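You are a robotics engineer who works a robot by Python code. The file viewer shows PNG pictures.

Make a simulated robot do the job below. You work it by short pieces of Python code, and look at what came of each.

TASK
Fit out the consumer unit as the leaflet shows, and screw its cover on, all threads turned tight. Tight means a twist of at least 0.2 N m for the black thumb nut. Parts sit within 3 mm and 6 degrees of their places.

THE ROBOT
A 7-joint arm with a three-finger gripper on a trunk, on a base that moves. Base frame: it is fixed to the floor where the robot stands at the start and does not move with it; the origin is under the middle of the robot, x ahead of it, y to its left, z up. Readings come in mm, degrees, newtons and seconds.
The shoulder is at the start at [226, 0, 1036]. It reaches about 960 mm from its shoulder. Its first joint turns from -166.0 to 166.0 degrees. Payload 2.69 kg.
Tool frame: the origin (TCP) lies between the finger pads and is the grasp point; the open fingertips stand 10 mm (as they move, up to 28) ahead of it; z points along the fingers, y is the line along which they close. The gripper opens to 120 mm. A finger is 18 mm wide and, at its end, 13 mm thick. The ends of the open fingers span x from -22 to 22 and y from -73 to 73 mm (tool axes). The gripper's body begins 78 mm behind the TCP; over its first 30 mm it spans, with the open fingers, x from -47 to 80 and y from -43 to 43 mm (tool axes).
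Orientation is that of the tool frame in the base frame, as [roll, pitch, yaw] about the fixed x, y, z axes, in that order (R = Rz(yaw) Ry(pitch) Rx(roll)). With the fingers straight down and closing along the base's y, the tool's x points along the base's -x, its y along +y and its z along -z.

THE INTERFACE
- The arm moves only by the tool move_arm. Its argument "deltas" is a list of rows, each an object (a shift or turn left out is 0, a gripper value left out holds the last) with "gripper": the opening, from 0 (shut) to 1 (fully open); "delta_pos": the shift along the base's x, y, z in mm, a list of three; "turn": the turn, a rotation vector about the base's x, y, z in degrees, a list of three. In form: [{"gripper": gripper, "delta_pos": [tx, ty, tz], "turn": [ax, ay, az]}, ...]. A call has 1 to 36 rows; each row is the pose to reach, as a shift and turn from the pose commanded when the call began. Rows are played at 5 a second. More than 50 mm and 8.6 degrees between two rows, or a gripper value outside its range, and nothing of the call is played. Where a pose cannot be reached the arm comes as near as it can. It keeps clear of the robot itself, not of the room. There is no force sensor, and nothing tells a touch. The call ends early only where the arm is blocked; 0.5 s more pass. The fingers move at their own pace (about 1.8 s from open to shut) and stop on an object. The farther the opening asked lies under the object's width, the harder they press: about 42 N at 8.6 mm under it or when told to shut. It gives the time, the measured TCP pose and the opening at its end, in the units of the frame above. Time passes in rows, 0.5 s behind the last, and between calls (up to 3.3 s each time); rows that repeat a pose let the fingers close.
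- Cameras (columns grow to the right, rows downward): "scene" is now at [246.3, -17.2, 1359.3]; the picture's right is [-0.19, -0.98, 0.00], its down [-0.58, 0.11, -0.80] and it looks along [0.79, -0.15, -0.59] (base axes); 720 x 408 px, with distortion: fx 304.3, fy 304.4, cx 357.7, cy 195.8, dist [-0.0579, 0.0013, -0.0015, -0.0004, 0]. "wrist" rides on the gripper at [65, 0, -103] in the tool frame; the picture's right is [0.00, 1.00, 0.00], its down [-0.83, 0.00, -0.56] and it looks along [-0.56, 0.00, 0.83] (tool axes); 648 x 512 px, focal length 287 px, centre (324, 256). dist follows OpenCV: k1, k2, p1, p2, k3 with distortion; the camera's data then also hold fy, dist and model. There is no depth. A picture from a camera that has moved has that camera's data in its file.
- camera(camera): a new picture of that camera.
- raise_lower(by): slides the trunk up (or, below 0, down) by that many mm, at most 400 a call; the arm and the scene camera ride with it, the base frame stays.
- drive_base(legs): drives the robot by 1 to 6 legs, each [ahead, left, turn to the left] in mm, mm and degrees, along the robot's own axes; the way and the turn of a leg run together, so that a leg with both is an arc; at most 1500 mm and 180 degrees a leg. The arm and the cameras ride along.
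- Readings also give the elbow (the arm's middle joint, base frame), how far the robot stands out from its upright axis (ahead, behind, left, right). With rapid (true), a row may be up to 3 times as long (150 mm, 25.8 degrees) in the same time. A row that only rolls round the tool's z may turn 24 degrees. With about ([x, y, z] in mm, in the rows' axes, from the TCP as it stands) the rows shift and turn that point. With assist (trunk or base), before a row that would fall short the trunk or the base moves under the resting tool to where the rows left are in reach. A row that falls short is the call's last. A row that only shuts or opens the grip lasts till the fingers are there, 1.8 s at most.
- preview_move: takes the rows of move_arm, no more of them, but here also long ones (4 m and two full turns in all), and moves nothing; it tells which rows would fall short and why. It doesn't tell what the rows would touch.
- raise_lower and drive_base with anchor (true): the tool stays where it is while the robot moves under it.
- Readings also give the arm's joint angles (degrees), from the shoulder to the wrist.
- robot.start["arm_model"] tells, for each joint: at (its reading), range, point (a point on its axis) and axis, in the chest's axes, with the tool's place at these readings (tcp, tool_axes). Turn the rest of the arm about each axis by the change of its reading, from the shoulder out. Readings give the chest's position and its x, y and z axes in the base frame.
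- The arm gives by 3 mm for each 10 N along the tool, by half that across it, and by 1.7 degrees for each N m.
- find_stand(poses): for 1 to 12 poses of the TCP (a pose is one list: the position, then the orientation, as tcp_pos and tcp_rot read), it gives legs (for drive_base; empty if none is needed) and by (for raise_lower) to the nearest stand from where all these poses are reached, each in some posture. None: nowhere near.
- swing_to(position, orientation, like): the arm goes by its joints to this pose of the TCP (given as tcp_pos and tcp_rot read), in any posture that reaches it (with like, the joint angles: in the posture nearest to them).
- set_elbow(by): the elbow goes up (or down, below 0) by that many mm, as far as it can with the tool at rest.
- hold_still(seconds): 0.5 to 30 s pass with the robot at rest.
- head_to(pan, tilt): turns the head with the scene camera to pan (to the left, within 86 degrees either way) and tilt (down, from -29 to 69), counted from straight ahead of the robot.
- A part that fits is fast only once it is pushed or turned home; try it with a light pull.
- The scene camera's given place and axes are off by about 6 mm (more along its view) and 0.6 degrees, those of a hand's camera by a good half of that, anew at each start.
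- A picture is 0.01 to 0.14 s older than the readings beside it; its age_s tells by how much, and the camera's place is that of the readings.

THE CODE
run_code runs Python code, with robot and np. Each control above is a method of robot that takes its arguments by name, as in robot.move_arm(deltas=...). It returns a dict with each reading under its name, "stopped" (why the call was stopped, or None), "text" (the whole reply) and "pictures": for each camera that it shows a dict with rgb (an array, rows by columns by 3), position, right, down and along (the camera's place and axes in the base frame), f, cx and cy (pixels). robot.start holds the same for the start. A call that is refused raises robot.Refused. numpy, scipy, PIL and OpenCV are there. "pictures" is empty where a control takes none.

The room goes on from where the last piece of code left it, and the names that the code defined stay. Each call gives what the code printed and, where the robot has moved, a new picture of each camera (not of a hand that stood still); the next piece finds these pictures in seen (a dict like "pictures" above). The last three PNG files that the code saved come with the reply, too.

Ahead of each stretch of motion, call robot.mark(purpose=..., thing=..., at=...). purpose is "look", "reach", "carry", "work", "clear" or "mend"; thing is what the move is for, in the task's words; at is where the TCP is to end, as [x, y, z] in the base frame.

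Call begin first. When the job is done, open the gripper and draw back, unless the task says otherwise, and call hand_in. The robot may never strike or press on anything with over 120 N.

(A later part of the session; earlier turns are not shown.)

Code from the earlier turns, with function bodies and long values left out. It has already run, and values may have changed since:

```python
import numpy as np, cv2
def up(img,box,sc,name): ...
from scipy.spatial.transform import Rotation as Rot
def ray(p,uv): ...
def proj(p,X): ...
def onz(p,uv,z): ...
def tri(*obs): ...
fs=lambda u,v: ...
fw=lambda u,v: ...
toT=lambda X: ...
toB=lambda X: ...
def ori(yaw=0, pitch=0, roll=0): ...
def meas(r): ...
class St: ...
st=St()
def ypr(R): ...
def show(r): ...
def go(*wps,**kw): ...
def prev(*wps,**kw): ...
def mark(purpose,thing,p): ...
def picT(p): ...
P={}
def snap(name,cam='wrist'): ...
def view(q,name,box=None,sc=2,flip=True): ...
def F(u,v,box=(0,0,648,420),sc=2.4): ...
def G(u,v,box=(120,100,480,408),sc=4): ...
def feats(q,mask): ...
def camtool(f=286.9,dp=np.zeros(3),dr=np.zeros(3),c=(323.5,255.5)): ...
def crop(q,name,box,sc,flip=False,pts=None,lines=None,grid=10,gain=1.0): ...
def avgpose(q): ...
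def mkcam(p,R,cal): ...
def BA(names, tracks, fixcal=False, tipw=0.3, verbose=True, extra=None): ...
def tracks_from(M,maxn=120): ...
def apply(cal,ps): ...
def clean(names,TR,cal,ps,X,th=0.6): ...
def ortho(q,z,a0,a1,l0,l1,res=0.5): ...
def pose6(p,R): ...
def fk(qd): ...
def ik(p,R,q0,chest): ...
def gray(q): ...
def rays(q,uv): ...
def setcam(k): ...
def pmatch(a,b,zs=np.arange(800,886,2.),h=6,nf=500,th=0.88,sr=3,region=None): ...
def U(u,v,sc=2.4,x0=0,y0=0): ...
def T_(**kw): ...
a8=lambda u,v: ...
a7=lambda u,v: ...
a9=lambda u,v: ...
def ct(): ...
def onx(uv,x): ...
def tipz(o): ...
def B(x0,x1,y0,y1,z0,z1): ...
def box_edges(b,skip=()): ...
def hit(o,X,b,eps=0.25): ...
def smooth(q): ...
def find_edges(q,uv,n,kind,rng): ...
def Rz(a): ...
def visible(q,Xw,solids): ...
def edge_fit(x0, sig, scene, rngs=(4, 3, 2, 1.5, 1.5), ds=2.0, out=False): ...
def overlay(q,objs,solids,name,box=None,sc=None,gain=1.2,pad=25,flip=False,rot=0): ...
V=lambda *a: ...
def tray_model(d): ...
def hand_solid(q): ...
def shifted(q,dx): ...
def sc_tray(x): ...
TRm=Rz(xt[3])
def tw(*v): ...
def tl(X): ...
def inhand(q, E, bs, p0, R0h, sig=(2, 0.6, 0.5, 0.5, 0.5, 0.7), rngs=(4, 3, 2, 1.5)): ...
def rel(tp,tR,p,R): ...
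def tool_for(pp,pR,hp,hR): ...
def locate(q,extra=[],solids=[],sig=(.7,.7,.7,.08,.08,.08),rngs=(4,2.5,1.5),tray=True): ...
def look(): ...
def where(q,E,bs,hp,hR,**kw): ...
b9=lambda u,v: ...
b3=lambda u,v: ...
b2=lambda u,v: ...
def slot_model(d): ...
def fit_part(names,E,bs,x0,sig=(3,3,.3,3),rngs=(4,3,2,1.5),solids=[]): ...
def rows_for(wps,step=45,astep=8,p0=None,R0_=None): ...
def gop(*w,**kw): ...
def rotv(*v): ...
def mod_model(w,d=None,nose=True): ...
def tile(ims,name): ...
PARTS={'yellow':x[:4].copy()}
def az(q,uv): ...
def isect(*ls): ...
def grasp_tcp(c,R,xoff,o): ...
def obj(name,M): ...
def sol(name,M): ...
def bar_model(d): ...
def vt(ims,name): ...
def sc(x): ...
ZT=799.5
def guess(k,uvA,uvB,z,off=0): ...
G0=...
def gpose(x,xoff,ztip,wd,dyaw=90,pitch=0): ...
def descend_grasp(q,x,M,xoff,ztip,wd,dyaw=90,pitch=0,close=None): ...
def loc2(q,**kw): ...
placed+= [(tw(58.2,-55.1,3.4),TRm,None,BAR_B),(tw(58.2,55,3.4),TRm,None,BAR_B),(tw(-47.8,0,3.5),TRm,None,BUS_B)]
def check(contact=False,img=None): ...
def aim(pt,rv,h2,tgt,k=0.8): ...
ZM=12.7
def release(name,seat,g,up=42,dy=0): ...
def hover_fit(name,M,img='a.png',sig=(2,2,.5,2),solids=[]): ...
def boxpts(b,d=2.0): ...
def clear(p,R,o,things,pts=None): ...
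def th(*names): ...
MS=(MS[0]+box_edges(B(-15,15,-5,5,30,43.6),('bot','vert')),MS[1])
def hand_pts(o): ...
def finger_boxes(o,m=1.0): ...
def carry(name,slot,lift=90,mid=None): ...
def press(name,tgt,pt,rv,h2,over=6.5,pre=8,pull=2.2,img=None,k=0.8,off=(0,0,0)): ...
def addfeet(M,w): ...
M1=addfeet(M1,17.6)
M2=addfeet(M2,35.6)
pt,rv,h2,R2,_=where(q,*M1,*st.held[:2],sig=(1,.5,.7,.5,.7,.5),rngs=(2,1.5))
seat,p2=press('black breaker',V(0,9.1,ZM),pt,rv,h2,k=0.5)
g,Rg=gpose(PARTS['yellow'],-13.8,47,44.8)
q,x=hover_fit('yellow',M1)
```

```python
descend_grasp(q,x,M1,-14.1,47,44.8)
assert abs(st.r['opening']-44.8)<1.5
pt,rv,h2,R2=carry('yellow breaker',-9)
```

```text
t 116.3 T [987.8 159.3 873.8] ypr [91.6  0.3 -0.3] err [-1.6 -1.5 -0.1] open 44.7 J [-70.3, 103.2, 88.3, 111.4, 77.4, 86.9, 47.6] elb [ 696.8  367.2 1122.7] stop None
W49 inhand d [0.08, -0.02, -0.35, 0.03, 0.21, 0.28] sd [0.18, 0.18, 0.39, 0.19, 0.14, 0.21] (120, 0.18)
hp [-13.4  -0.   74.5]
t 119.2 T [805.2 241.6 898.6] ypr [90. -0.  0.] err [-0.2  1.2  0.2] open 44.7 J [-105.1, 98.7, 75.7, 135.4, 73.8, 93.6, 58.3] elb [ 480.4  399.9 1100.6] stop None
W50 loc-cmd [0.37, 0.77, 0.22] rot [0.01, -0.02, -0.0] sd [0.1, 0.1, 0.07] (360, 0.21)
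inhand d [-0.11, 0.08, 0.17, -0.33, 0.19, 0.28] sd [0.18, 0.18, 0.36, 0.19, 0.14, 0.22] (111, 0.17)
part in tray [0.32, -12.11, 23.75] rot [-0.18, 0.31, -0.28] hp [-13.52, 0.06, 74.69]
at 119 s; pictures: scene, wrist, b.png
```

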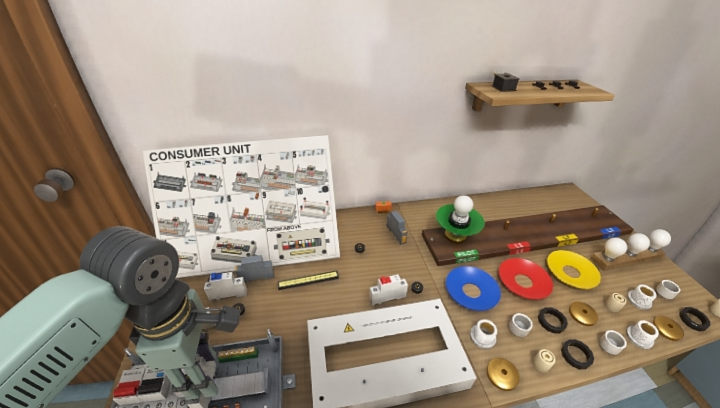

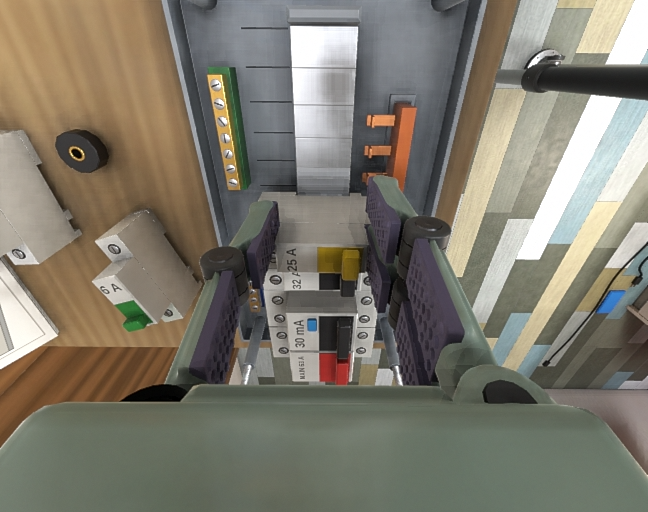

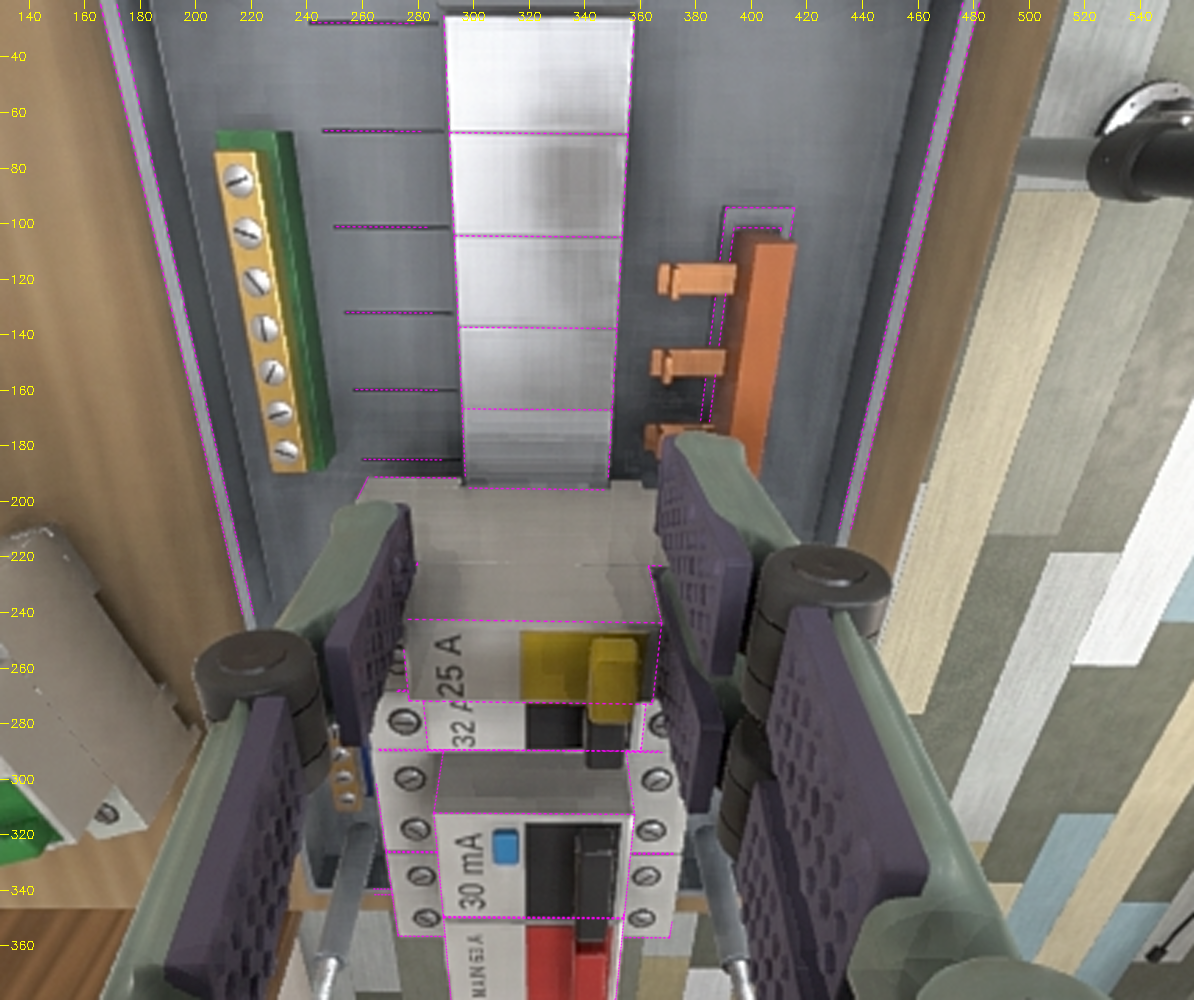

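```python
def next_module(prevname,name,key,via,M=None,others=(),xo=-14.0,o=57,dyaw=90):
    M=M or M1
    go(*release(prevname,seat,o))
    g,Rg=gpose(PARTS[key],xo,47,44.8,dyaw)
    print([clear(g+[0,0,dz],Rg,o,th(*others)) for dz in (0,15)])
    mark('reach',name,g)
    d=(st.p-g)*[1,1,0];d/=np.linalg.norm(d)
    gop(*via,dict(p=g+d*22+[0,0,60],R=Rg,astep=8.5),dict(p=g+[0,0,37]))
    return hover_fit(key,M)
seat,p2=press('yellow breaker',V(0,-8.9,ZM),pt,rv,h2,k=0.5,pull=2.6)
placed.append((tw(0,-8.9,ZM),TRm,*M1))
q,x=next_module('yellow breaker','blue breaker','blue',[],others=('green',))
descend_grasp(q,x,M1,-14.1,47,44.8)
assert abs(st.r['opening']-44.8)<1.5
pt,rv,h2,R2=carry('blue breaker',-27)
```

```text
t 120.5 T [805.  244.5 888.7] ypr [90.   0.2 -0.2] err [0.  1.  7.9] open 44.7 J [-105.3, 97.8, 77.6, 135.7, 75.9, 92.9, 58.6] elb [ 482.4  403.8 1096.9] stop None
W51 loc-cmd [0.17, 0.87, 6.54] rot [0.05, -0.17, -0.2] sd [0.11, 0.09, 0.07] (324, 0.2)
inhand d [0.02, 0.04, -0.12, -0.17, 0.14, 0.19] sd [0.16, 0.19, 0.32, 0.2, 0.15, 0.22] (114, 0.18)
part in tray [0.07, -8.88, 12.82] rot [0.0, -0.16, -0.25] hp [-13.4, 0.02, 74.39]
t 121.2 T [804.9 244.6 888.7] ypr [90.   0.2 -0.2] err [ 0.   1.1 -1.1] open 44.7 J [-105.5, 97.9, 77.3, 135.8, 75.7, 93.0, 58.7] elb [ 479.1  402.  1092.6] stop None
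W52 loc-cmd [0.24, 0.9, -2.36] rot [0.03, -0.13, -0.21] sd [0.1, 0.09, 0.07] (324, 0.2)
inhand d [-0.1, 0.06, -0.08, -0.22, 0.04, 0.41] sd [0.19, 0.18, 0.33, 0.19, 0.16, 0.24] (109, 0.19)
part in tray [0.06, -8.74, 12.8] rot [0.08, -0.06, -0.48] hp [-13.52, 0.04, 74.43]
t 122.5 T [804.9 246.2 928.5] ypr [90.5  0.1 -0.2] err [-0.   2.7 -0.7] open 56.7 J [-105.5, 100.5, 71.4, 133.4, 69.8, 95.9, 58.9] elb [ 478.7  398.5 1114.3] stop None
[{'green': 21.5}, {'green': 24.7}]
t 125.3 T [1001.9  254.5  911.4] ypr [ 1.9 -0.5 -0.1] err [2.5 1.8 1.4] open 56.7 J [-74.5, 96.8, 79.7, 100.4, 81.0, 99.2, 151.0] elb [ 670.5  384.6 1082.4] stop None
W53 fit [1014.95, 252.65, 799.98, -88.31] sd [0.12, 0.07, 0.26, 0.14] (163, 0.13)
t 127.1 T [997.4 251.  871.7] ypr [1.9 0.1 0.2] err [-0.8 -0.5 -0.5] open 45.0 J [-75.5, 94.2, 82.8, 103.2, 84.5, 96.0, 150.0] elb [ 667.2  384.4 1065.6] stop None
W54 inhand d [2.61, 0.11, -0.21, -0.08, 1.34, -0.58] sd [0.17, 0.19, 0.31, 0.2, 0.13, 0.24] (102, 0.27)
hp [-14.3   0.1  71.5]
t 131.4 T [804.6 221.9 894.6] ypr [90.2 -0.   0.2] err [-1.   0.4 -0.8] open 45.0 J [-104.7, 102.6, 77.2, 137.5, 72.0, 89.2, 55.8] elb [ 481.9  392.6 1123.2] stop None
W55 loc-cmd [-2.07, 1.26, -0.81] rot [-0.01, 0.04, 0.13] sd [0.09, 0.08, 0.06] (376, 0.24)
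inhand d [-0.43, -0.19, 0.79, -0.04, -0.18, -0.69] sd [0.17, 0.19, 0.29, 0.2, 0.15, 0.24] (107, 0.18)
part in tray [-1.97, -29.32, 22.1] rot [0.17, 0.09, 0.82] hp [-14.71, -0.08, 72.24]
at 131 s; pictures: scene, wrist, a.png, b.png
```

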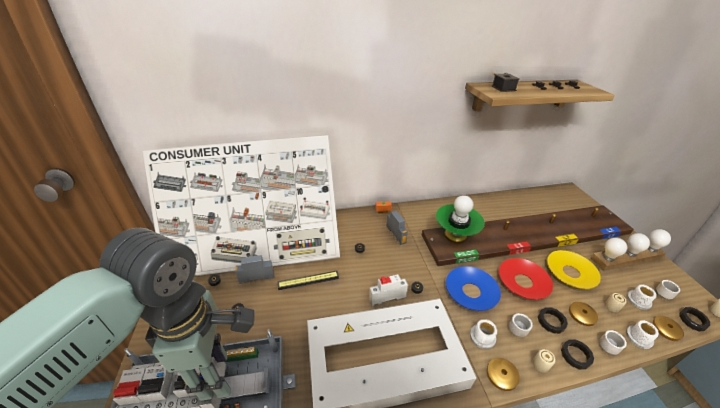

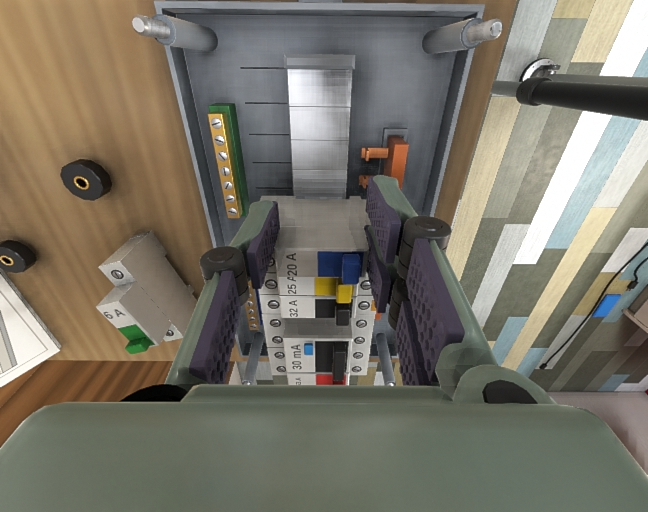

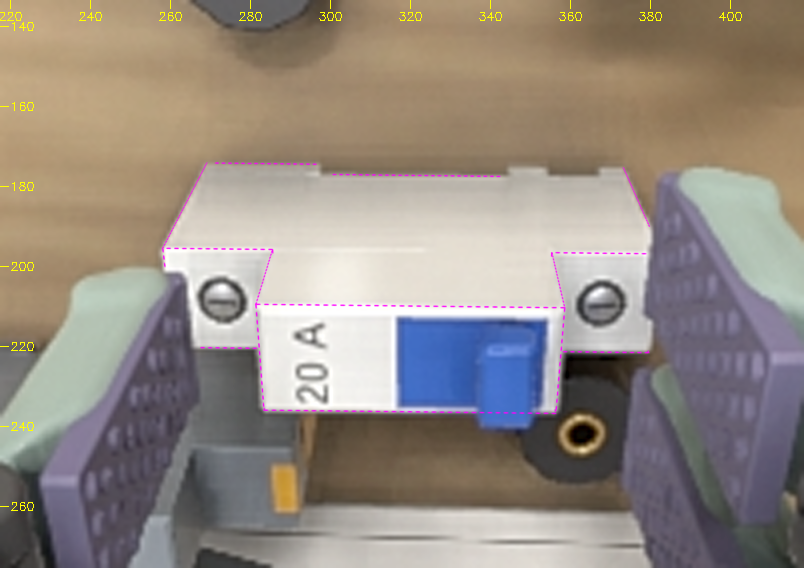

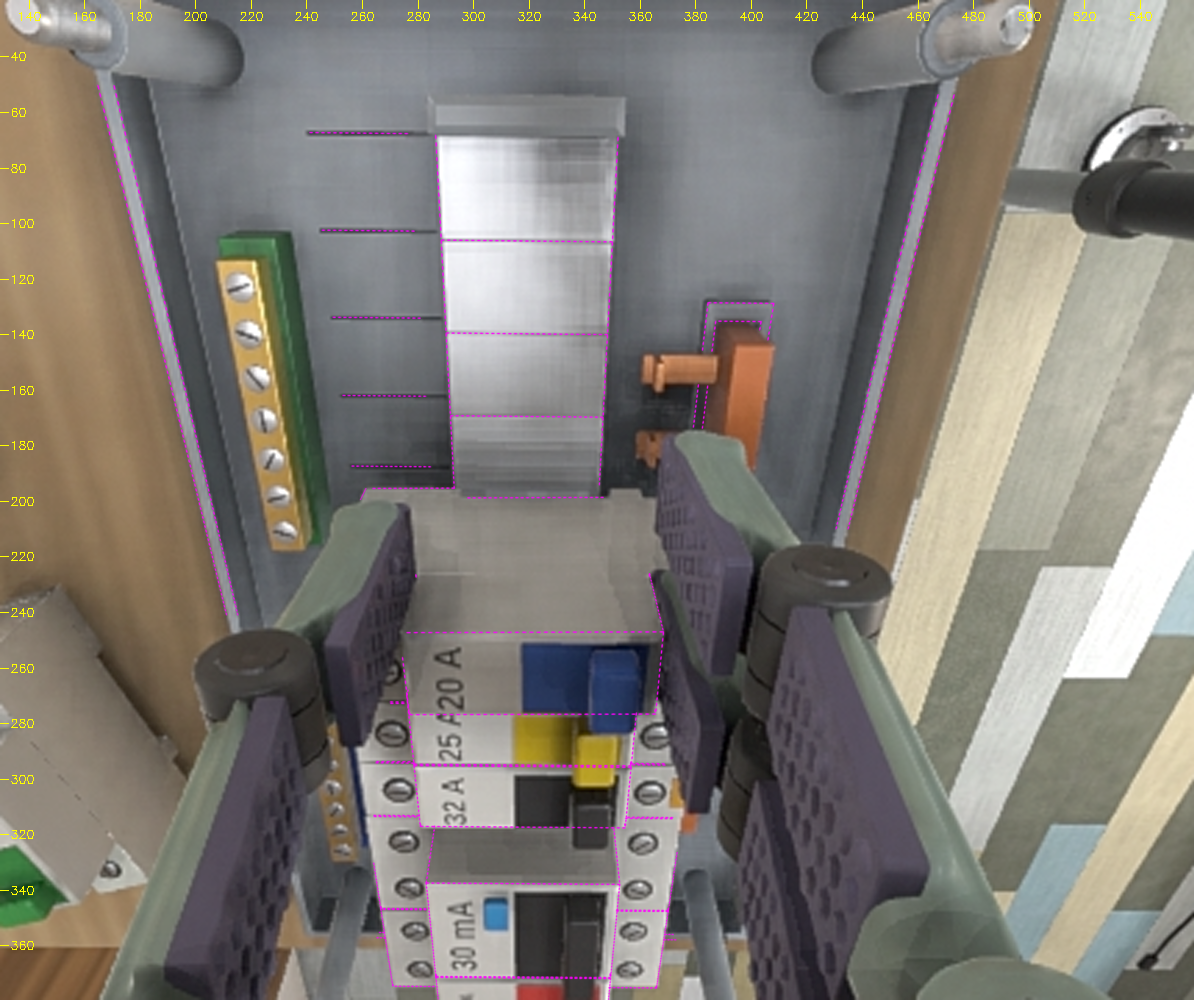

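```python
st.held=(h2,st.held[1],st.held[2])
pt,rv,h2,R2,_=where(P['W55'],*M1,*st.held[:2],sig=(1,.5,.7,.5,.7,.5),rngs=(2,1.5))
seat,p2=press('blue breaker',V(0,-26.9,ZM),pt,rv,h2,k=0.6,pull=2.6)
placed.append((tw(0,-26.9,ZM),TRm,*M1))
def descend_grasp(q,x,M,xoff,ztip,wd,dyaw=90,pitch=0,close=None,kb=0.6):
    g,Rg=gpose(x,xoff,ztip,wd,dyaw,pitch);p,R=q['pose']
    g=g-kb*(p-st.p);dR=st.R@R.T
    dz=st.p[2]-g[2]
    go(dict(p=g+[0,0,dz*0.62],R=Rot.from_rotvec(Rot.from_matrix(dR).as_rotvec()*0.5).as_matrix()@Rg),dict(p=g,step=12),dict(g=max(0,wd-14) if close is None else close))
    q=look()
    hR=Rg.T@Rz(x[3]);hp=rel(*q['pose'],V(x[0],x[1],ZT),Rz(x[3]))[0];hp[1]=0;hp[0]=(hp[0]+rel(*gpose(x,xoff,ztip,wd,dyaw,pitch),V(x[0],x[1],ZT),Rz(x[3]))[0][0])/2
    h2,R2,s_=inhand(q,*M,hp,hR,sig=(1.5,.7,1,.4,.5,.5),rngs=(3,2,1.5));print('hp',h2)
    st.held=(h2,hR,M[1]);st.M=M
    return s_
q,x=next_module('blue breaker','red breaker','red',[dict(p=[860,90,940],R=ori(55))])
```

```text
inhand d [-0.09, -0.04, 0.19, 0.01, -0.14, -0.6] sd [0.17, 0.19, 0.29, 0.2, 0.15, 0.24] (106, 0.18)
part in tray [-1.93, -29.23, 21.91] rot [0.13, 0.04, 0.73] hp [-14.8, -0.12, 72.43]
t 132.9 T [808.7 223.1 891.4] ypr [89.7  0.6  0.6] err [ 1.3 -0.9 11.7] open 45.0 J [-103.3, 102.8, 78.5, 136.6, 73.0, 89.3, 56.0] elb [ 496.9  399.  1123.8] stop None
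W56 loc-cmd [0.88, 0.45, 11.35] rot [0.46, 0.63, 0.08] sd [0.12, 0.09, 0.08] (328, 0.23)
inhand d [-0.09, 0.12, 0.43, -0.12, 0.21, -0.02] sd [0.18, 0.18, 0.29, 0.19, 0.16, 0.25] (119, 0.22)
part in tray [2.06, -27.12, 18.24] rot [0.17, 0.72, -0.34] hp [-14.8, 0.04, 72.67]
Traceback (most recent call last):
  File "code68", line 4, in <module>
    seat,p2=press('blue breaker',V(0,-26.9,ZM),pt,rv,h2,k=0.6,pull=2.6)
            ~~~~~^^^^^^^^^^^^^^^^^^^^^^^^^^^^^^^^^^^^^^^^^^^^^^^^^^^^^^
  File "code63", line 7, in press
    assert np.linalg.norm(p1-tgt)<1.3,'not seated'
           ^^^^^^^^^^^^^^^^^^^^^^^^^^
AssertionError: not seated
at 133 s; pictures: scene, wrist
```

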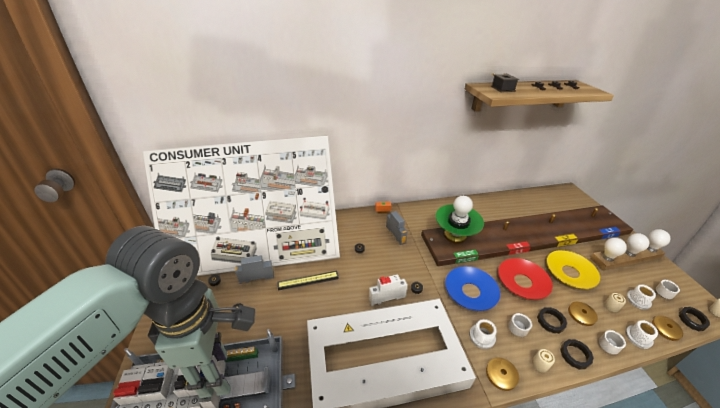

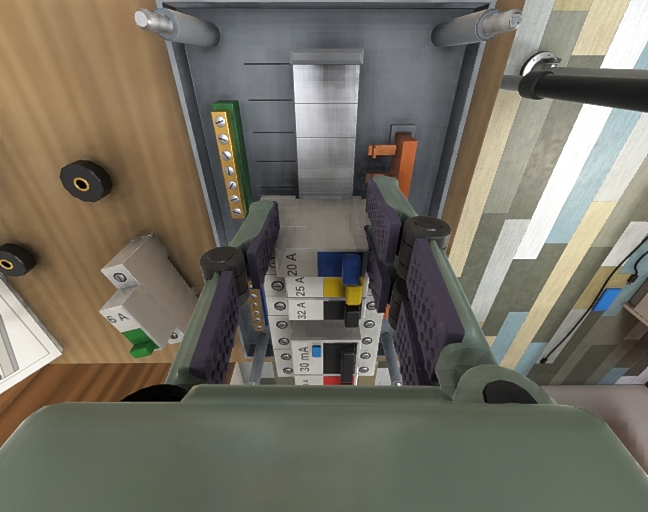

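```python
seat,p1,rv1,h1=press.last
mark('mend','blue breaker',seat+[-1.2,0,8])
go(dict(p=seat+[0,0,8.5],step=8),dict(p=seat+[-1.2,0,8.5]))
pt,rv,h2,R2=check()
```

```text
t 133.8 T [806.  223.8 894.5] ypr [89.7 -0.1  0.2] err [-0.1 -0.1 -0.2] open 45.0 J [-104.4, 102.5, 77.4, 137.1, 72.2, 89.3, 56.5] elb [ 486.9  397.9 1123.8] stop None
W57 loc-cmd [-0.25, 0.2, -0.53] rot [-0.14, 0.1, 0.04] sd [0.09, 0.09, 0.06] (366, 0.22)
inhand d [-0.12, 0.08, 0.51, -0.05, 0.18, -0.09] sd [0.17, 0.18, 0.27, 0.19, 0.15, 0.25] (126, 0.19)
part in tray [0.45, -28.1, 21.12] rot [-0.4, 0.13, -0.31] hp [-14.83, 0.01, 72.75]
at 134 s; pictures: scene, wrist
```

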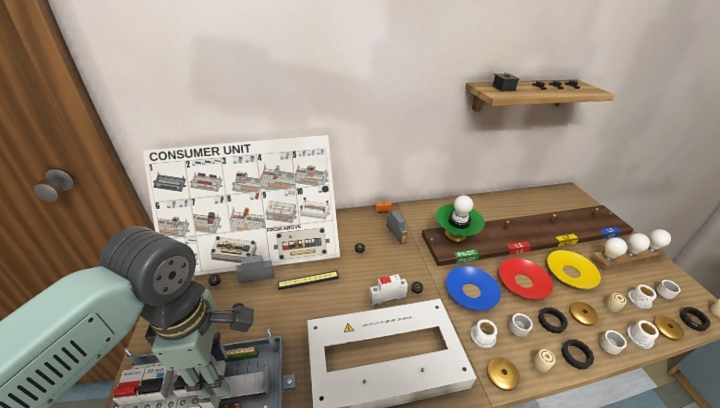

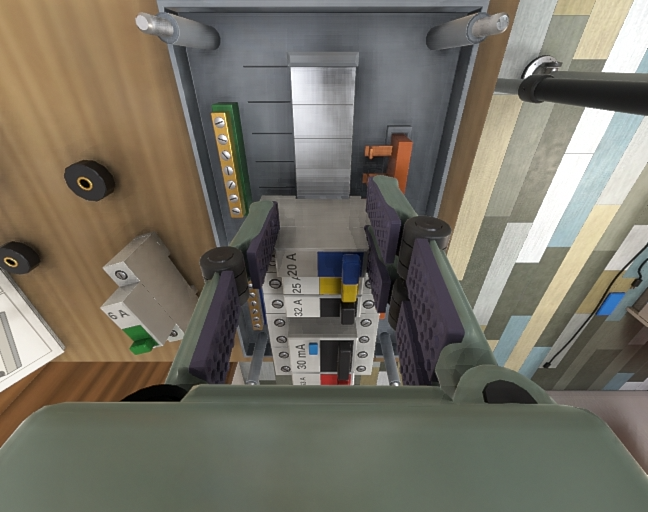

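```python
def press(name,tgt,pt,rv,h2,over=6.5,pre=8,pull=2.6,img=None,k=0.6,off=(0,0,0)):
    seat,Rn=aim(pt,rv,h2,tgt,k)
    mark('work',name,seat)
    if abs(pt[0]-tgt[0])>0.9:   # large correction across the rail: take part of it and look again
        seat=seat+TRm@V(0.35*(pt[0]-tgt[0]),0,0)
        go(dict(p=seat+[0,-0.8,pre],R=Rn,n=2))
        pt,rv,h2,_=check();seat,Rn=aim(pt,rv,h2,tgt,k);w=[dict(p=seat+[0,0,pre-1],R=Rn)]
    else: w=[dict(p=seat+[0,0,pre]+off,R=Rn,n=2)]
    go(*w,dict(p=seat+[0,0,pre-3.5]+np.array(off)*0.5),dict(p=seat+[0,0,-over],step=3.8))
    p1,rv1,h1,_=check(True,img);press.last=(seat,p1,rv1,h1)
    assert np.linalg.norm(p1-tgt)<1.3,'not seated'
    z1=st.r['tcp_pos'][2]
    seat=seat+[0,0,np.clip(p1[2]-tgt[2]-(h2[2]-h1[2]),-0.3,0.8)]
    go(dict(p=seat+[0,0,pull],step=6))
    p2,rv2,h3,_=check(True)
    assert p2[2]-p1[2]<0.7 and st.r['tcp_pos'][2]-z1<0.7,'not latched'
    return seat,p2
seat,p2=press('blue breaker',V(0,-26.9,ZM),pt,rv,h2)
placed.append((tw(0,-26.9,ZM),TRm,*M1))
def descend_grasp(q,x,M,xoff,ztip,wd,dyaw=90,pitch=0,close=None,kb=0.6):
    g,Rg=gpose(x,xoff,ztip,wd,dyaw,pitch);p,R=q['pose']
    g=g-kb*(p-st.p);dR=st.R@R.T
    dz=st.p[2]-g[2]
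    go(dict(p=g+[0,0,dz*0.62],R=Rot.from_rotvec(Rot.from_matrix(dR).as_rotvec()*0.5).as_matrix()@Rg),dict(p=g,step=12),dict(g=max(0,wd-14) if close is None else close))
    q=look()
    hR=Rg.T@Rz(x[3]);hp=rel(*q['pose'],V(x[0],x[1],ZT),Rz(x[3]))[0];hp[1]=0;hp[0]=(hp[0]+rel(*gpose(x,xoff,ztip,wd,dyaw,pitch),V(x[0],x[1],ZT),Rz(x[3]))[0][0])/2
    h2,R2,s_=inhand(q,*M,hp,hR,sig=(1.5,.7,1,.4,.5,.5),rngs=(3,2,1.5));print('hp',h2)
    st.held=(h2,hR,M[1]);st.M=M
    return s_
q,x=next_module('blue breaker','red breaker','red',[dict(p=[860,90,940],R=ori(55))])
```

```text
t 135.2 T [805.5 224.5 886.1] ypr [89.7 -0.   0. ] err [-0.1 -0.3  6.4] open 45.0 J [-104.2, 102.0, 79.0, 137.5, 73.9, 88.6, 56.3] elb [ 487.8  397.4 1120.3] stop None
W58 loc-cmd [-0.43, 0.14, 6.05] rot [-0.13, 0.04, -0.1] sd [0.1, 0.1, 0.08] (298, 0.17)
inhand d [-0.65, -0.06, 0.4, 0.09, -0.42, 0.14] sd [0.16, 0.19, 0.25, 0.19, 0.16, 0.26] (124, 0.18)
part in tray [0.07, -26.42, 12.89] rot [0.45, -0.15, -0.49] hp [-15.36, -0.14, 72.64]
t 135.9 T [805.5 224.5 886.1] ypr [89.7 -0.   0. ] err [-0.1 -0.3 -2.8] open 45.0 J [-104.5, 102.0, 78.6, 137.6, 73.6, 88.7, 56.3] elb [ 486.5  398.1 1120.3] stop None
W59 loc-cmd [-0.4, 0.17, -3.15] rot [-0.15, 0.06, -0.1] sd [0.1, 0.1, 0.08] (297, 0.18)
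inhand d [-0.28, -0.05, 0.35, 0.07, -0.18, -0.42] sd [0.2, 0.19, 0.28, 0.2, 0.17, 0.27] (103, 0.2)
part in tray [0.07, -26.77, 12.92] rot [0.19, -0.11, 0.07] hp [-14.99, -0.13, 72.59]
t 137.1 T [805.2 226.5 929.8] ypr [90.   0.3 -0.2] err [-0.5  1.7  1.5] open 56.9 J [-105.1, 104.3, 71.9, 135.3, 67.4, 92.0, 57.3] elb [ 483.8  391.3 1139.6] stop None
[{}, {}]
t 140.0 T [932.7 -94.6 912. ] ypr [ 6.7 -0.3  0.3] err [1.5 2.2 2. ] open 56.9 J [-40.6, 105.0, 81.7, 118.0, 72.7, 90.4, 94.9] elb [ 827.2  249.8 1133.8] stop None
W60 fit [945.74, -94.07, 799.49, -83.54] sd [0.11, 0.06, 0.26, 0.15] (160, 0.19)
at 140 s; pictures: scene, wrist, a.png
```

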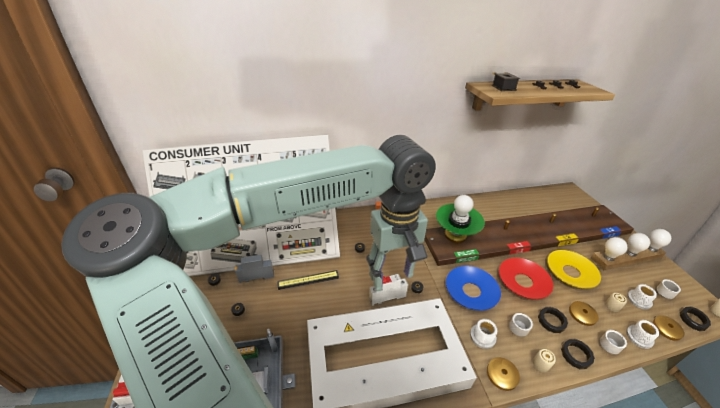

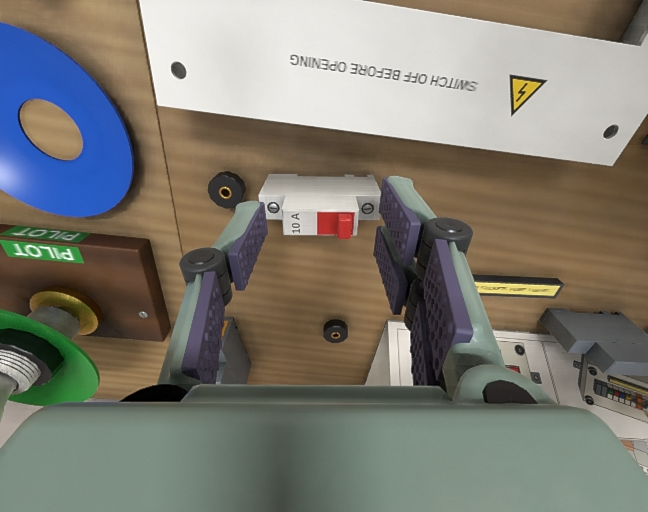

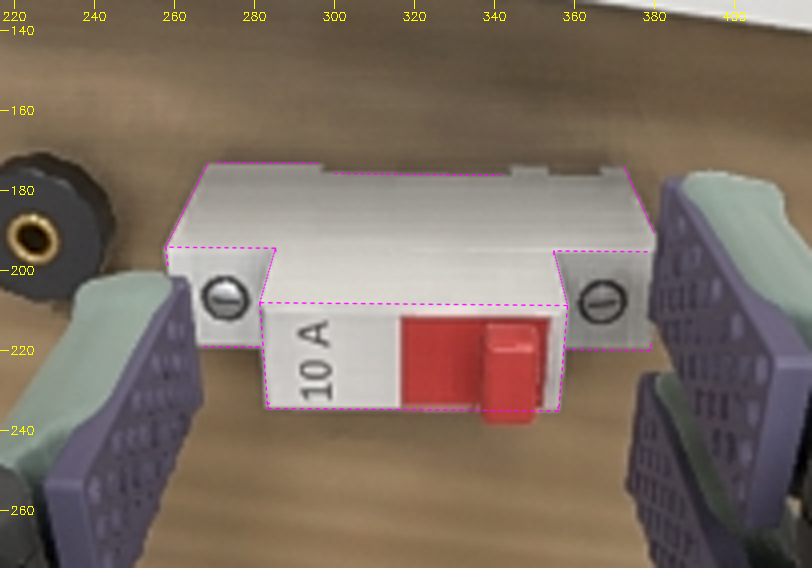

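```python
descend_grasp(q,x,M1,-13.6,47,44.8,kb=0.4)
assert abs(st.r['opening']-44.8)<1.5
pt,rv,h2,R2=carry('red breaker',-45,mid=(860,70))
```

```text
t 141.9 T [931.4 -94.7 873.9] ypr [6.5 0.3 0. ] err [0.  1.8 1.5] open 44.6 J [-40.7, 102.6, 85.8, 120.2, 77.3, 87.2, 93.9] elb [ 829.7  251.9 1119. ] stop None
W61 inhand d [0.03, -0.21, 0.07, 0.03, -0.26, -0.42] sd [0.17, 0.19, 0.32, 0.2, 0.16, 0.25] (109, 0.21)
hp [-13.5  -0.2  74.1]
t 146.0 T [804.7 205.2 897. ] ypr [90.1  0.1  0.1] err [-0.6  0.9 -1. ] open 44.6 J [-102.7, 103.3, 75.9, 138.8, 70.7, 89.1, 52.3] elb [ 500.1  394.2 1127.6] stop None
W62 loc-cmd [-0.84, -0.28, -0.24] rot [0.08, 0.01, 0.15] sd [0.1, 0.09, 0.08] (405, 0.3)
inhand d [0.12, 0.24, -0.26, -0.14, 0.21, 0.36] sd [0.16, 0.17, 0.3, 0.19, 0.15, 0.21] (115, 0.21)
part in tray [-1.14, -49.29, 23.74] rot [-0.13, 0.15, -0.2] hp [-13.41, 0.03, 73.81]
at 146 s; pictures: scene, wrist, b.png
```

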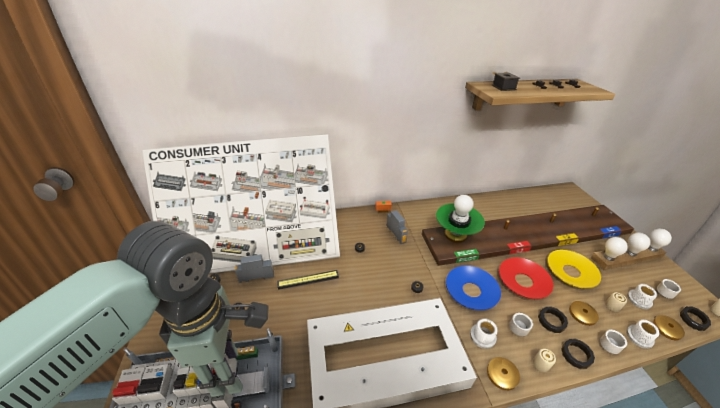

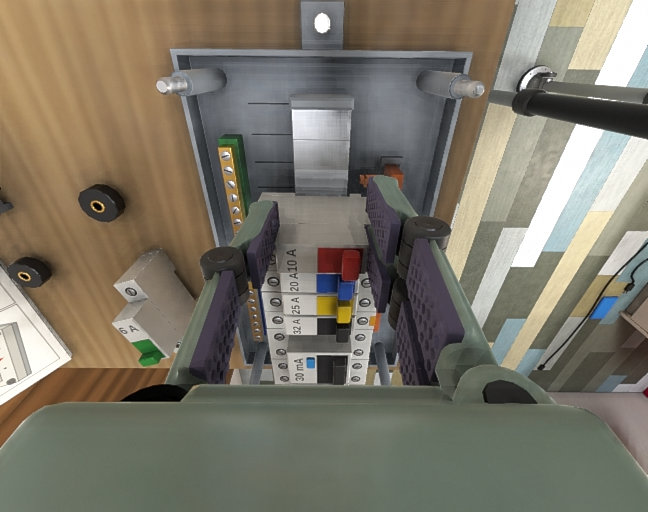

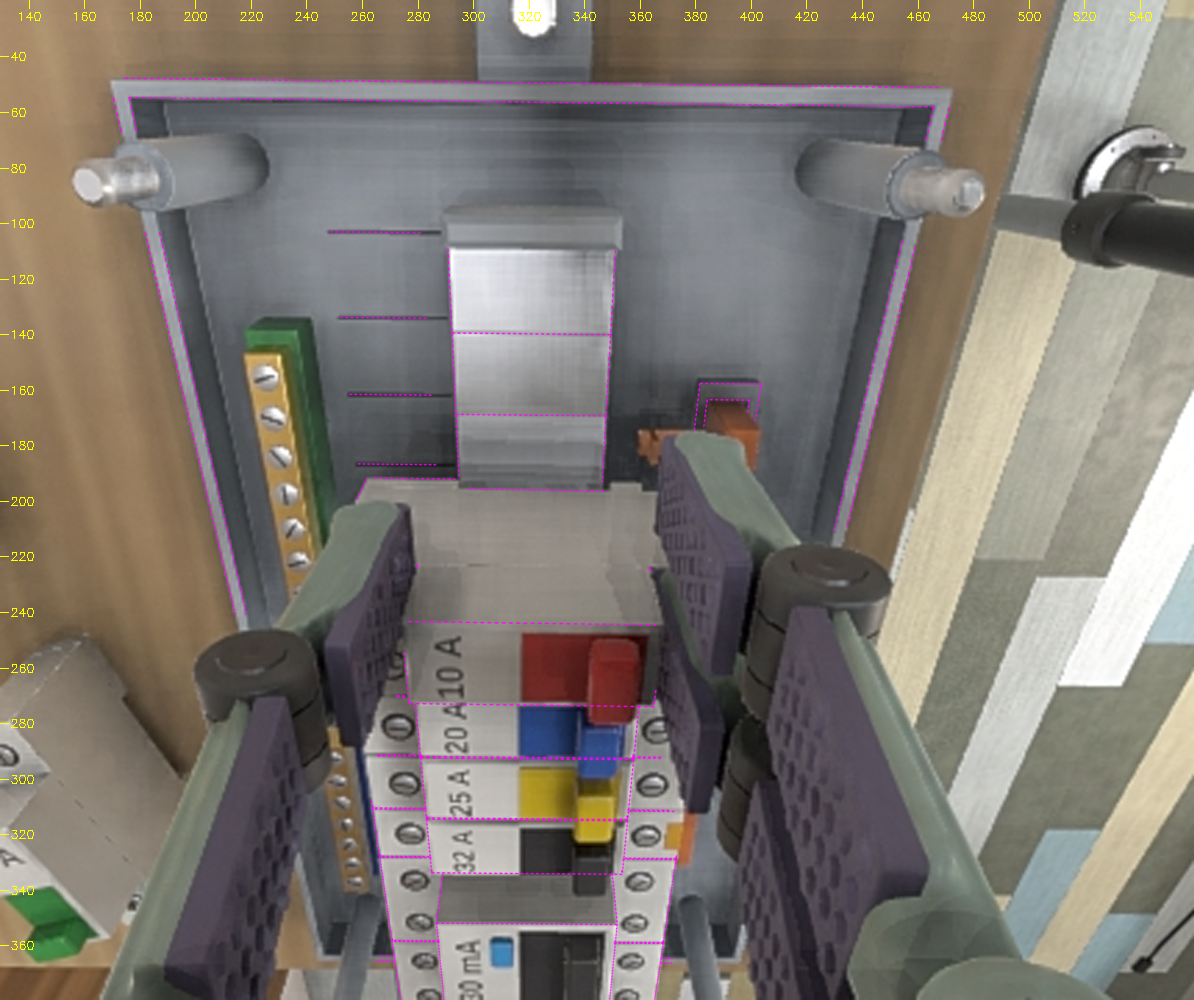

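```python
seat,p2=press('red breaker',V(0,-44.9,ZM),pt,rv,h2)
placed.append((tw(0,-44.9,ZM),TRm,*M1))
q,x=next_module('red breaker','green breaker','green',[])
descend_grasp(q,x,M1,-13.6,47,44.8,kb=0.4)
assert abs(st.r['opening']-44.8)<1.5
pt,rv,h2,R2=carry('green breaker',-63)
```

```text
t 146.8 T [806.5 208.  896.2] ypr [90.1 -0.   0.1] err [0.6 0.3 1.3] open 44.6 J [-102.7, 103.1, 76.5, 138.4, 71.2, 89.1, 52.9] elb [ 499.5  396.6 1128. ] stop None
W63 loc-cmd [0.24, 0.29, 0.44] rot [-0.16, 0.18, 0.06] sd [0.1, 0.09, 0.07] (383, 0.25)
inhand d [0.03, 0.24, -0.23, -0.13, 0.11, 0.42] sd [0.18, 0.17, 0.3, 0.19, 0.15, 0.22] (116, 0.21)
part in tray [0.49, -45.36, 21.3] rot [-0.2, 0.22, -0.24] hp [-13.5, 0.02, 73.84]
t 148.0 T [804.9 209.1 886.9] ypr [90.1  0.1 -0. ] err [-0.4  1.1  7.1] open 44.6 J [-102.7, 102.5, 77.9, 138.9, 72.8, 88.4, 52.7] elb [ 498.6  399.1 1120.9] stop None
W64 loc-cmd [-0.03, 0.17, 7.44] rot [-0.2, 0.08, -0.08] sd [0.1, 0.1, 0.07] (368, 0.28)
inhand d [-0.3, 0.17, -0.25, -0.08, -0.19, 0.52] sd [0.18, 0.18, 0.3, 0.19, 0.17, 0.24] (114, 0.27)
part in tray [-0.04, -44.74, 13.21] rot [0.19, -0.06, -0.34] hp [-13.83, -0.04, 73.82]
t 148.7 T [804.9 209.1 886.9] ypr [90.1  0.1 -0. ] err [-0.4  1.1 -2.5] open 44.6 J [-103.0, 102.6, 77.5, 139.0, 72.5, 88.5, 52.7] elb [ 494.6  396.6 1121.2] stop None
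W65 loc-cmd [0.07, 0.37, -2.12] rot [-0.36, 0.16, -0.07] sd [0.1, 0.1, 0.07] (364, 0.27)
inhand d [0.08, 0.23, -0.2, -0.15, 0.13, 0.17] sd [0.18, 0.18, 0.31, 0.19, 0.17, 0.25] (113, 0.33)
part in tray [-0.1, -45.12, 13.16] rot [-0.29, 0.08, 0.02] hp [-13.44, 0.02, 73.87]
t 150.0 T [806.8 209.1 930. ] ypr [90.1 -0.  -0.1] err [1.5 1.  1.2] open 56.8 J [-103.2, 104.8, 71.1, 136.3, 66.3, 91.8, 54.0] elb [ 493.6  394.4 1138.9] stop None
[{}, {}]
t 152.5 T [922.7 305.2 909.4] ypr [17.2 -0.3 -0. ] err [-0.3  0.4 -0.6] open 56.8 J [-89.4, 97.2, 79.1, 109.9, 79.3, 97.9, 141.1] elb [ 578.6  406.4 1091.7] stop None
W66 fit [937.3, 308.73, 799.18, -72.98] sd [0.11, 0.07, 0.25, 0.15] (163, 0.17)
t 154.3 T [924.6 305.  871.8] ypr [16.9 -0.2  0.2] err [ 0.3  0.5 -1.3] open 44.8 J [-89.5, 94.7, 82.7, 111.4, 83.0, 95.2, 140.8] elb [ 579.   409.1 1071.9] stop None
W67 inhand d [0.73, -0.17, 0.94, -0.03, 1.47, -0.52] sd [0.2, 0.2, 0.42, 0.2, 0.16, 0.26] (89, 0.3)
hp [-12.9  -0.2  73.2]
t 158.2 T [806.6 187.2 897.4] ypr [90.  -0.3 -0. ] err [1.3 0.3 0.3] open 44.8 J [-100.5, 103.4, 76.0, 140.0, 70.5, 88.5, 49.3] elb [ 511.   398.8 1129. ] stop None
W68 loc-cmd [0.73, 0.95, -0.0] rot [-0.25, 0.01, -0.07] sd [0.11, 0.08, 0.08] (385, 0.28)
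inhand d [-0.28, 0.03, 0.03, 0.12, -0.36, -0.01] sd [0.17, 0.17, 0.3, 0.19, 0.16, 0.23] (116, 0.26)
part in tray [0.69, -66.09, 23.61] rot [0.12, -0.1, -0.06] hp [-13.15, -0.14, 73.2]
at 158 s; pictures: scene, wrist, a.png, b.png
```

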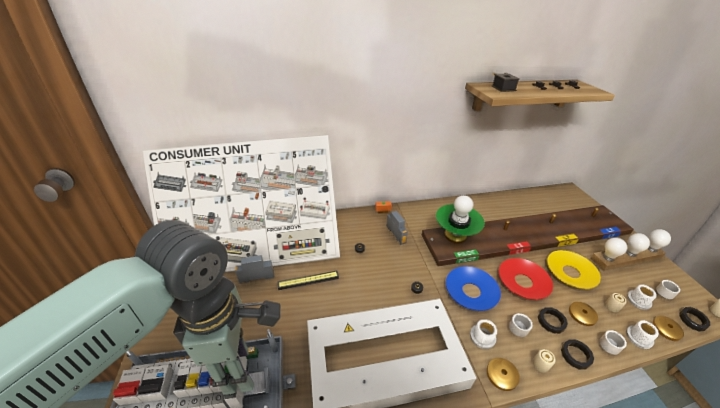

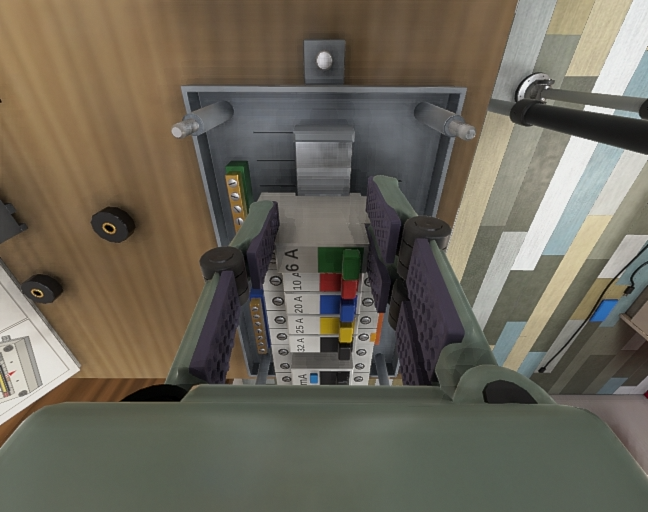

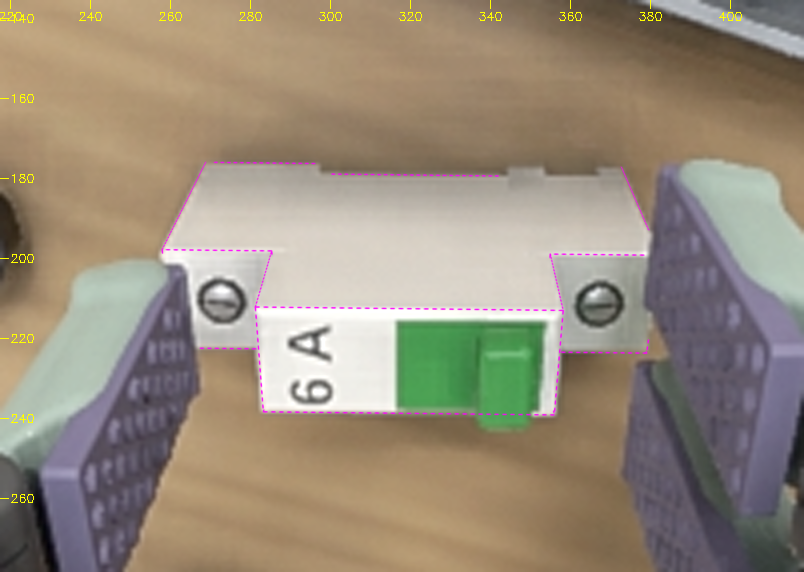

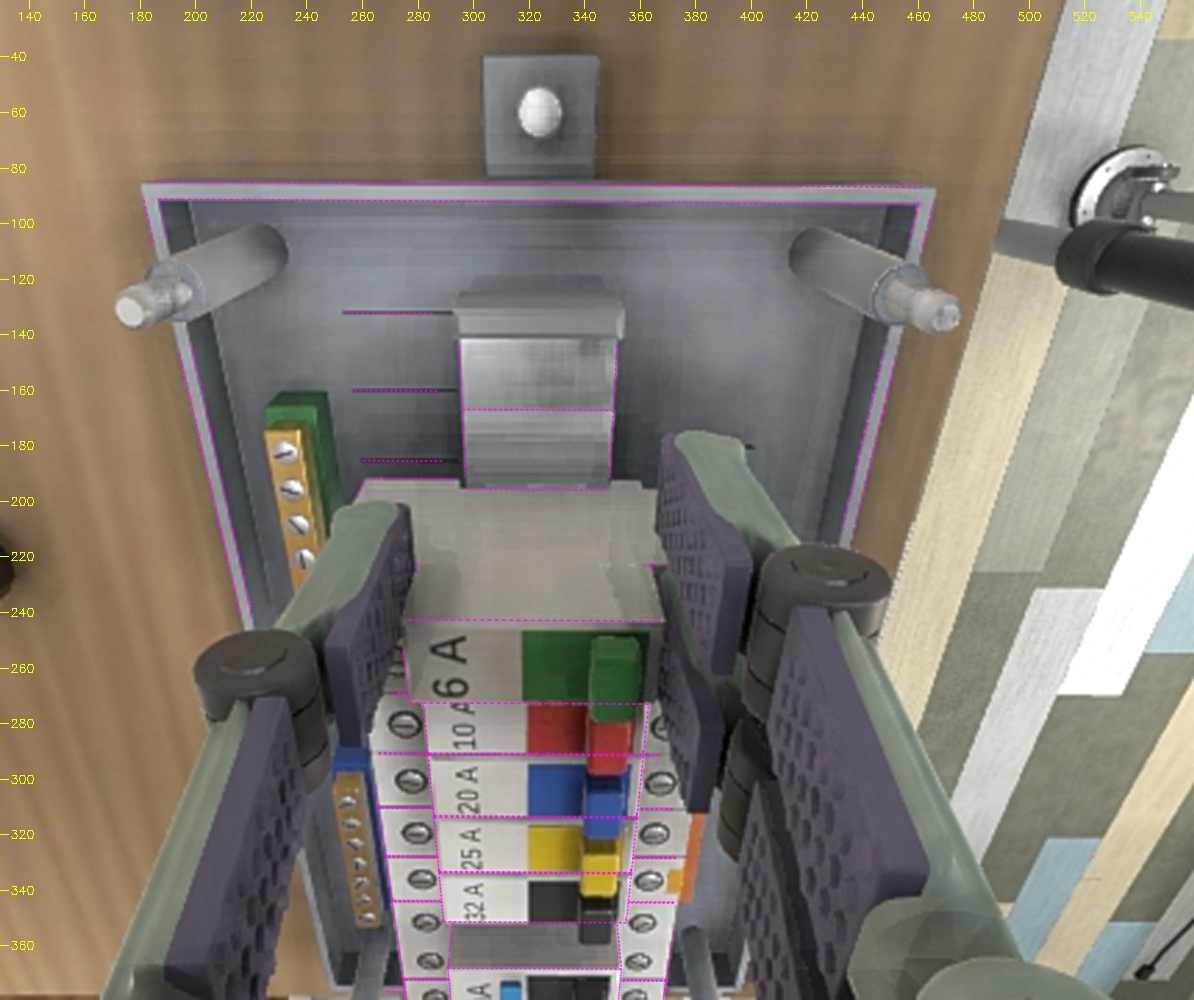

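```python
seat,p2=press('green breaker',V(0,-62.9,ZM),pt,rv,h2,off=(-0.15,0,0))
placed.append((tw(0,-62.9,ZM),TRm,*M1))
zt=ZT+64.7
a,b=onz(P['W4'],F(690,914),zt),onz(P['W4'],F(836,912),zt);print(a,b)
x,s_=fit_part(['W3','W4','W8','W9'],*M1,[(a[0]+b[0])/2-8.8,(a[1]+b[1])/2,ZT,-90],sig=(2,2,.2,2),solids=[(V(988.7,173.2,ZT),Rz(1),M1[1]),(V(1013.4,253,ZT),Rz(-88),M1[1])]);PARTS['blank1']=x
ims=[overlay(*s_[i],None,sc=3,pad=10) for i in (0,3)]
q=P['W2'];c=[onz(q,u,zt) for u in ((219.5,320.3),(232,318.3),(233,344),(246,342))];print(c)
cc=np.mean(c,0);d=c[2]+c[3]-c[0]-c[1]
x,s_=fit_part(['W2','W21','W38'],*M1,[cc[0],cc[1],ZT,np.degrees(np.arctan2(d[1],d[0]))],sig=(2,2,.2,2));PARTS['blank2']=x
ims+=[overlay(*s_[i],None,sc=3,pad=10) for i in (0,1)];tile(ims,'a.png')
```

```text
t 159.7 T [806.  190.  885.6] ypr [90.   0.1  0.1] err [ 1.3 -0.3  5.9] open 44.8 J [-100.7, 102.7, 78.0, 140.4, 72.6, 87.9, 49.4] elb [ 513.6  397.2 1128.8] stop None
W69 loc-cmd [0.77, 0.73, 6.73] rot [0.01, 0.05, -0.08] sd [0.1, 0.1, 0.08] (331, 0.28)
inhand d [-0.06, 0.05, -0.04, 0.06, -0.26, -0.04] sd [0.16, 0.17, 0.29, 0.19, 0.15, 0.23] (117, 0.16)
part in tray [-0.01, -63.0, 13.06] rot [0.2, 0.05, -0.01] hp [-12.93, -0.12, 73.13]
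t 160.4 T [806.1 190.  885.6] ypr [90.  -0.   0.1] err [ 1.3 -0.2 -3.5] open 44.8 J [-100.9, 102.8, 77.5, 140.5, 72.3, 87.9, 49.5] elb [ 508.3  402.  1126.1] stop None
W70 loc-cmd [0.8, 0.76, -2.66] rot [0.0, 0.06, -0.08] sd [0.1, 0.1, 0.08] (333, 0.29)
inhand d [-0.09, 0.15, 0.06, -0.03, -0.14, 0.1] sd [0.18, 0.17, 0.3, 0.19, 0.17, 0.23] (111, 0.19)
part in tray [-0.1, -62.97, 12.96] rot [0.07, 0.15, -0.14] hp [-12.95, -0.02, 73.23]
[1061.2  216.1  864.2] [1061.9  171.4  864.2]
fit [1052.82, 193.28, 799.47, -87.12] sd [0.07, 0.04, 0.09, 0.09] (635, 0.27)
[array([1119.7, -182.1,  864.2]), array([1116.1, -166.5,  864.2]), array([1162.6, -173.1,  864.2]), array([1158.6, -155.8,  864.2])]
fit [1139.33, -169.15, 799.93, 12.42] sd [0.07, 0.06, 0.13, 0.09] (380, 0.29)
at 160 s; pictures: scene, wrist, a.png
```

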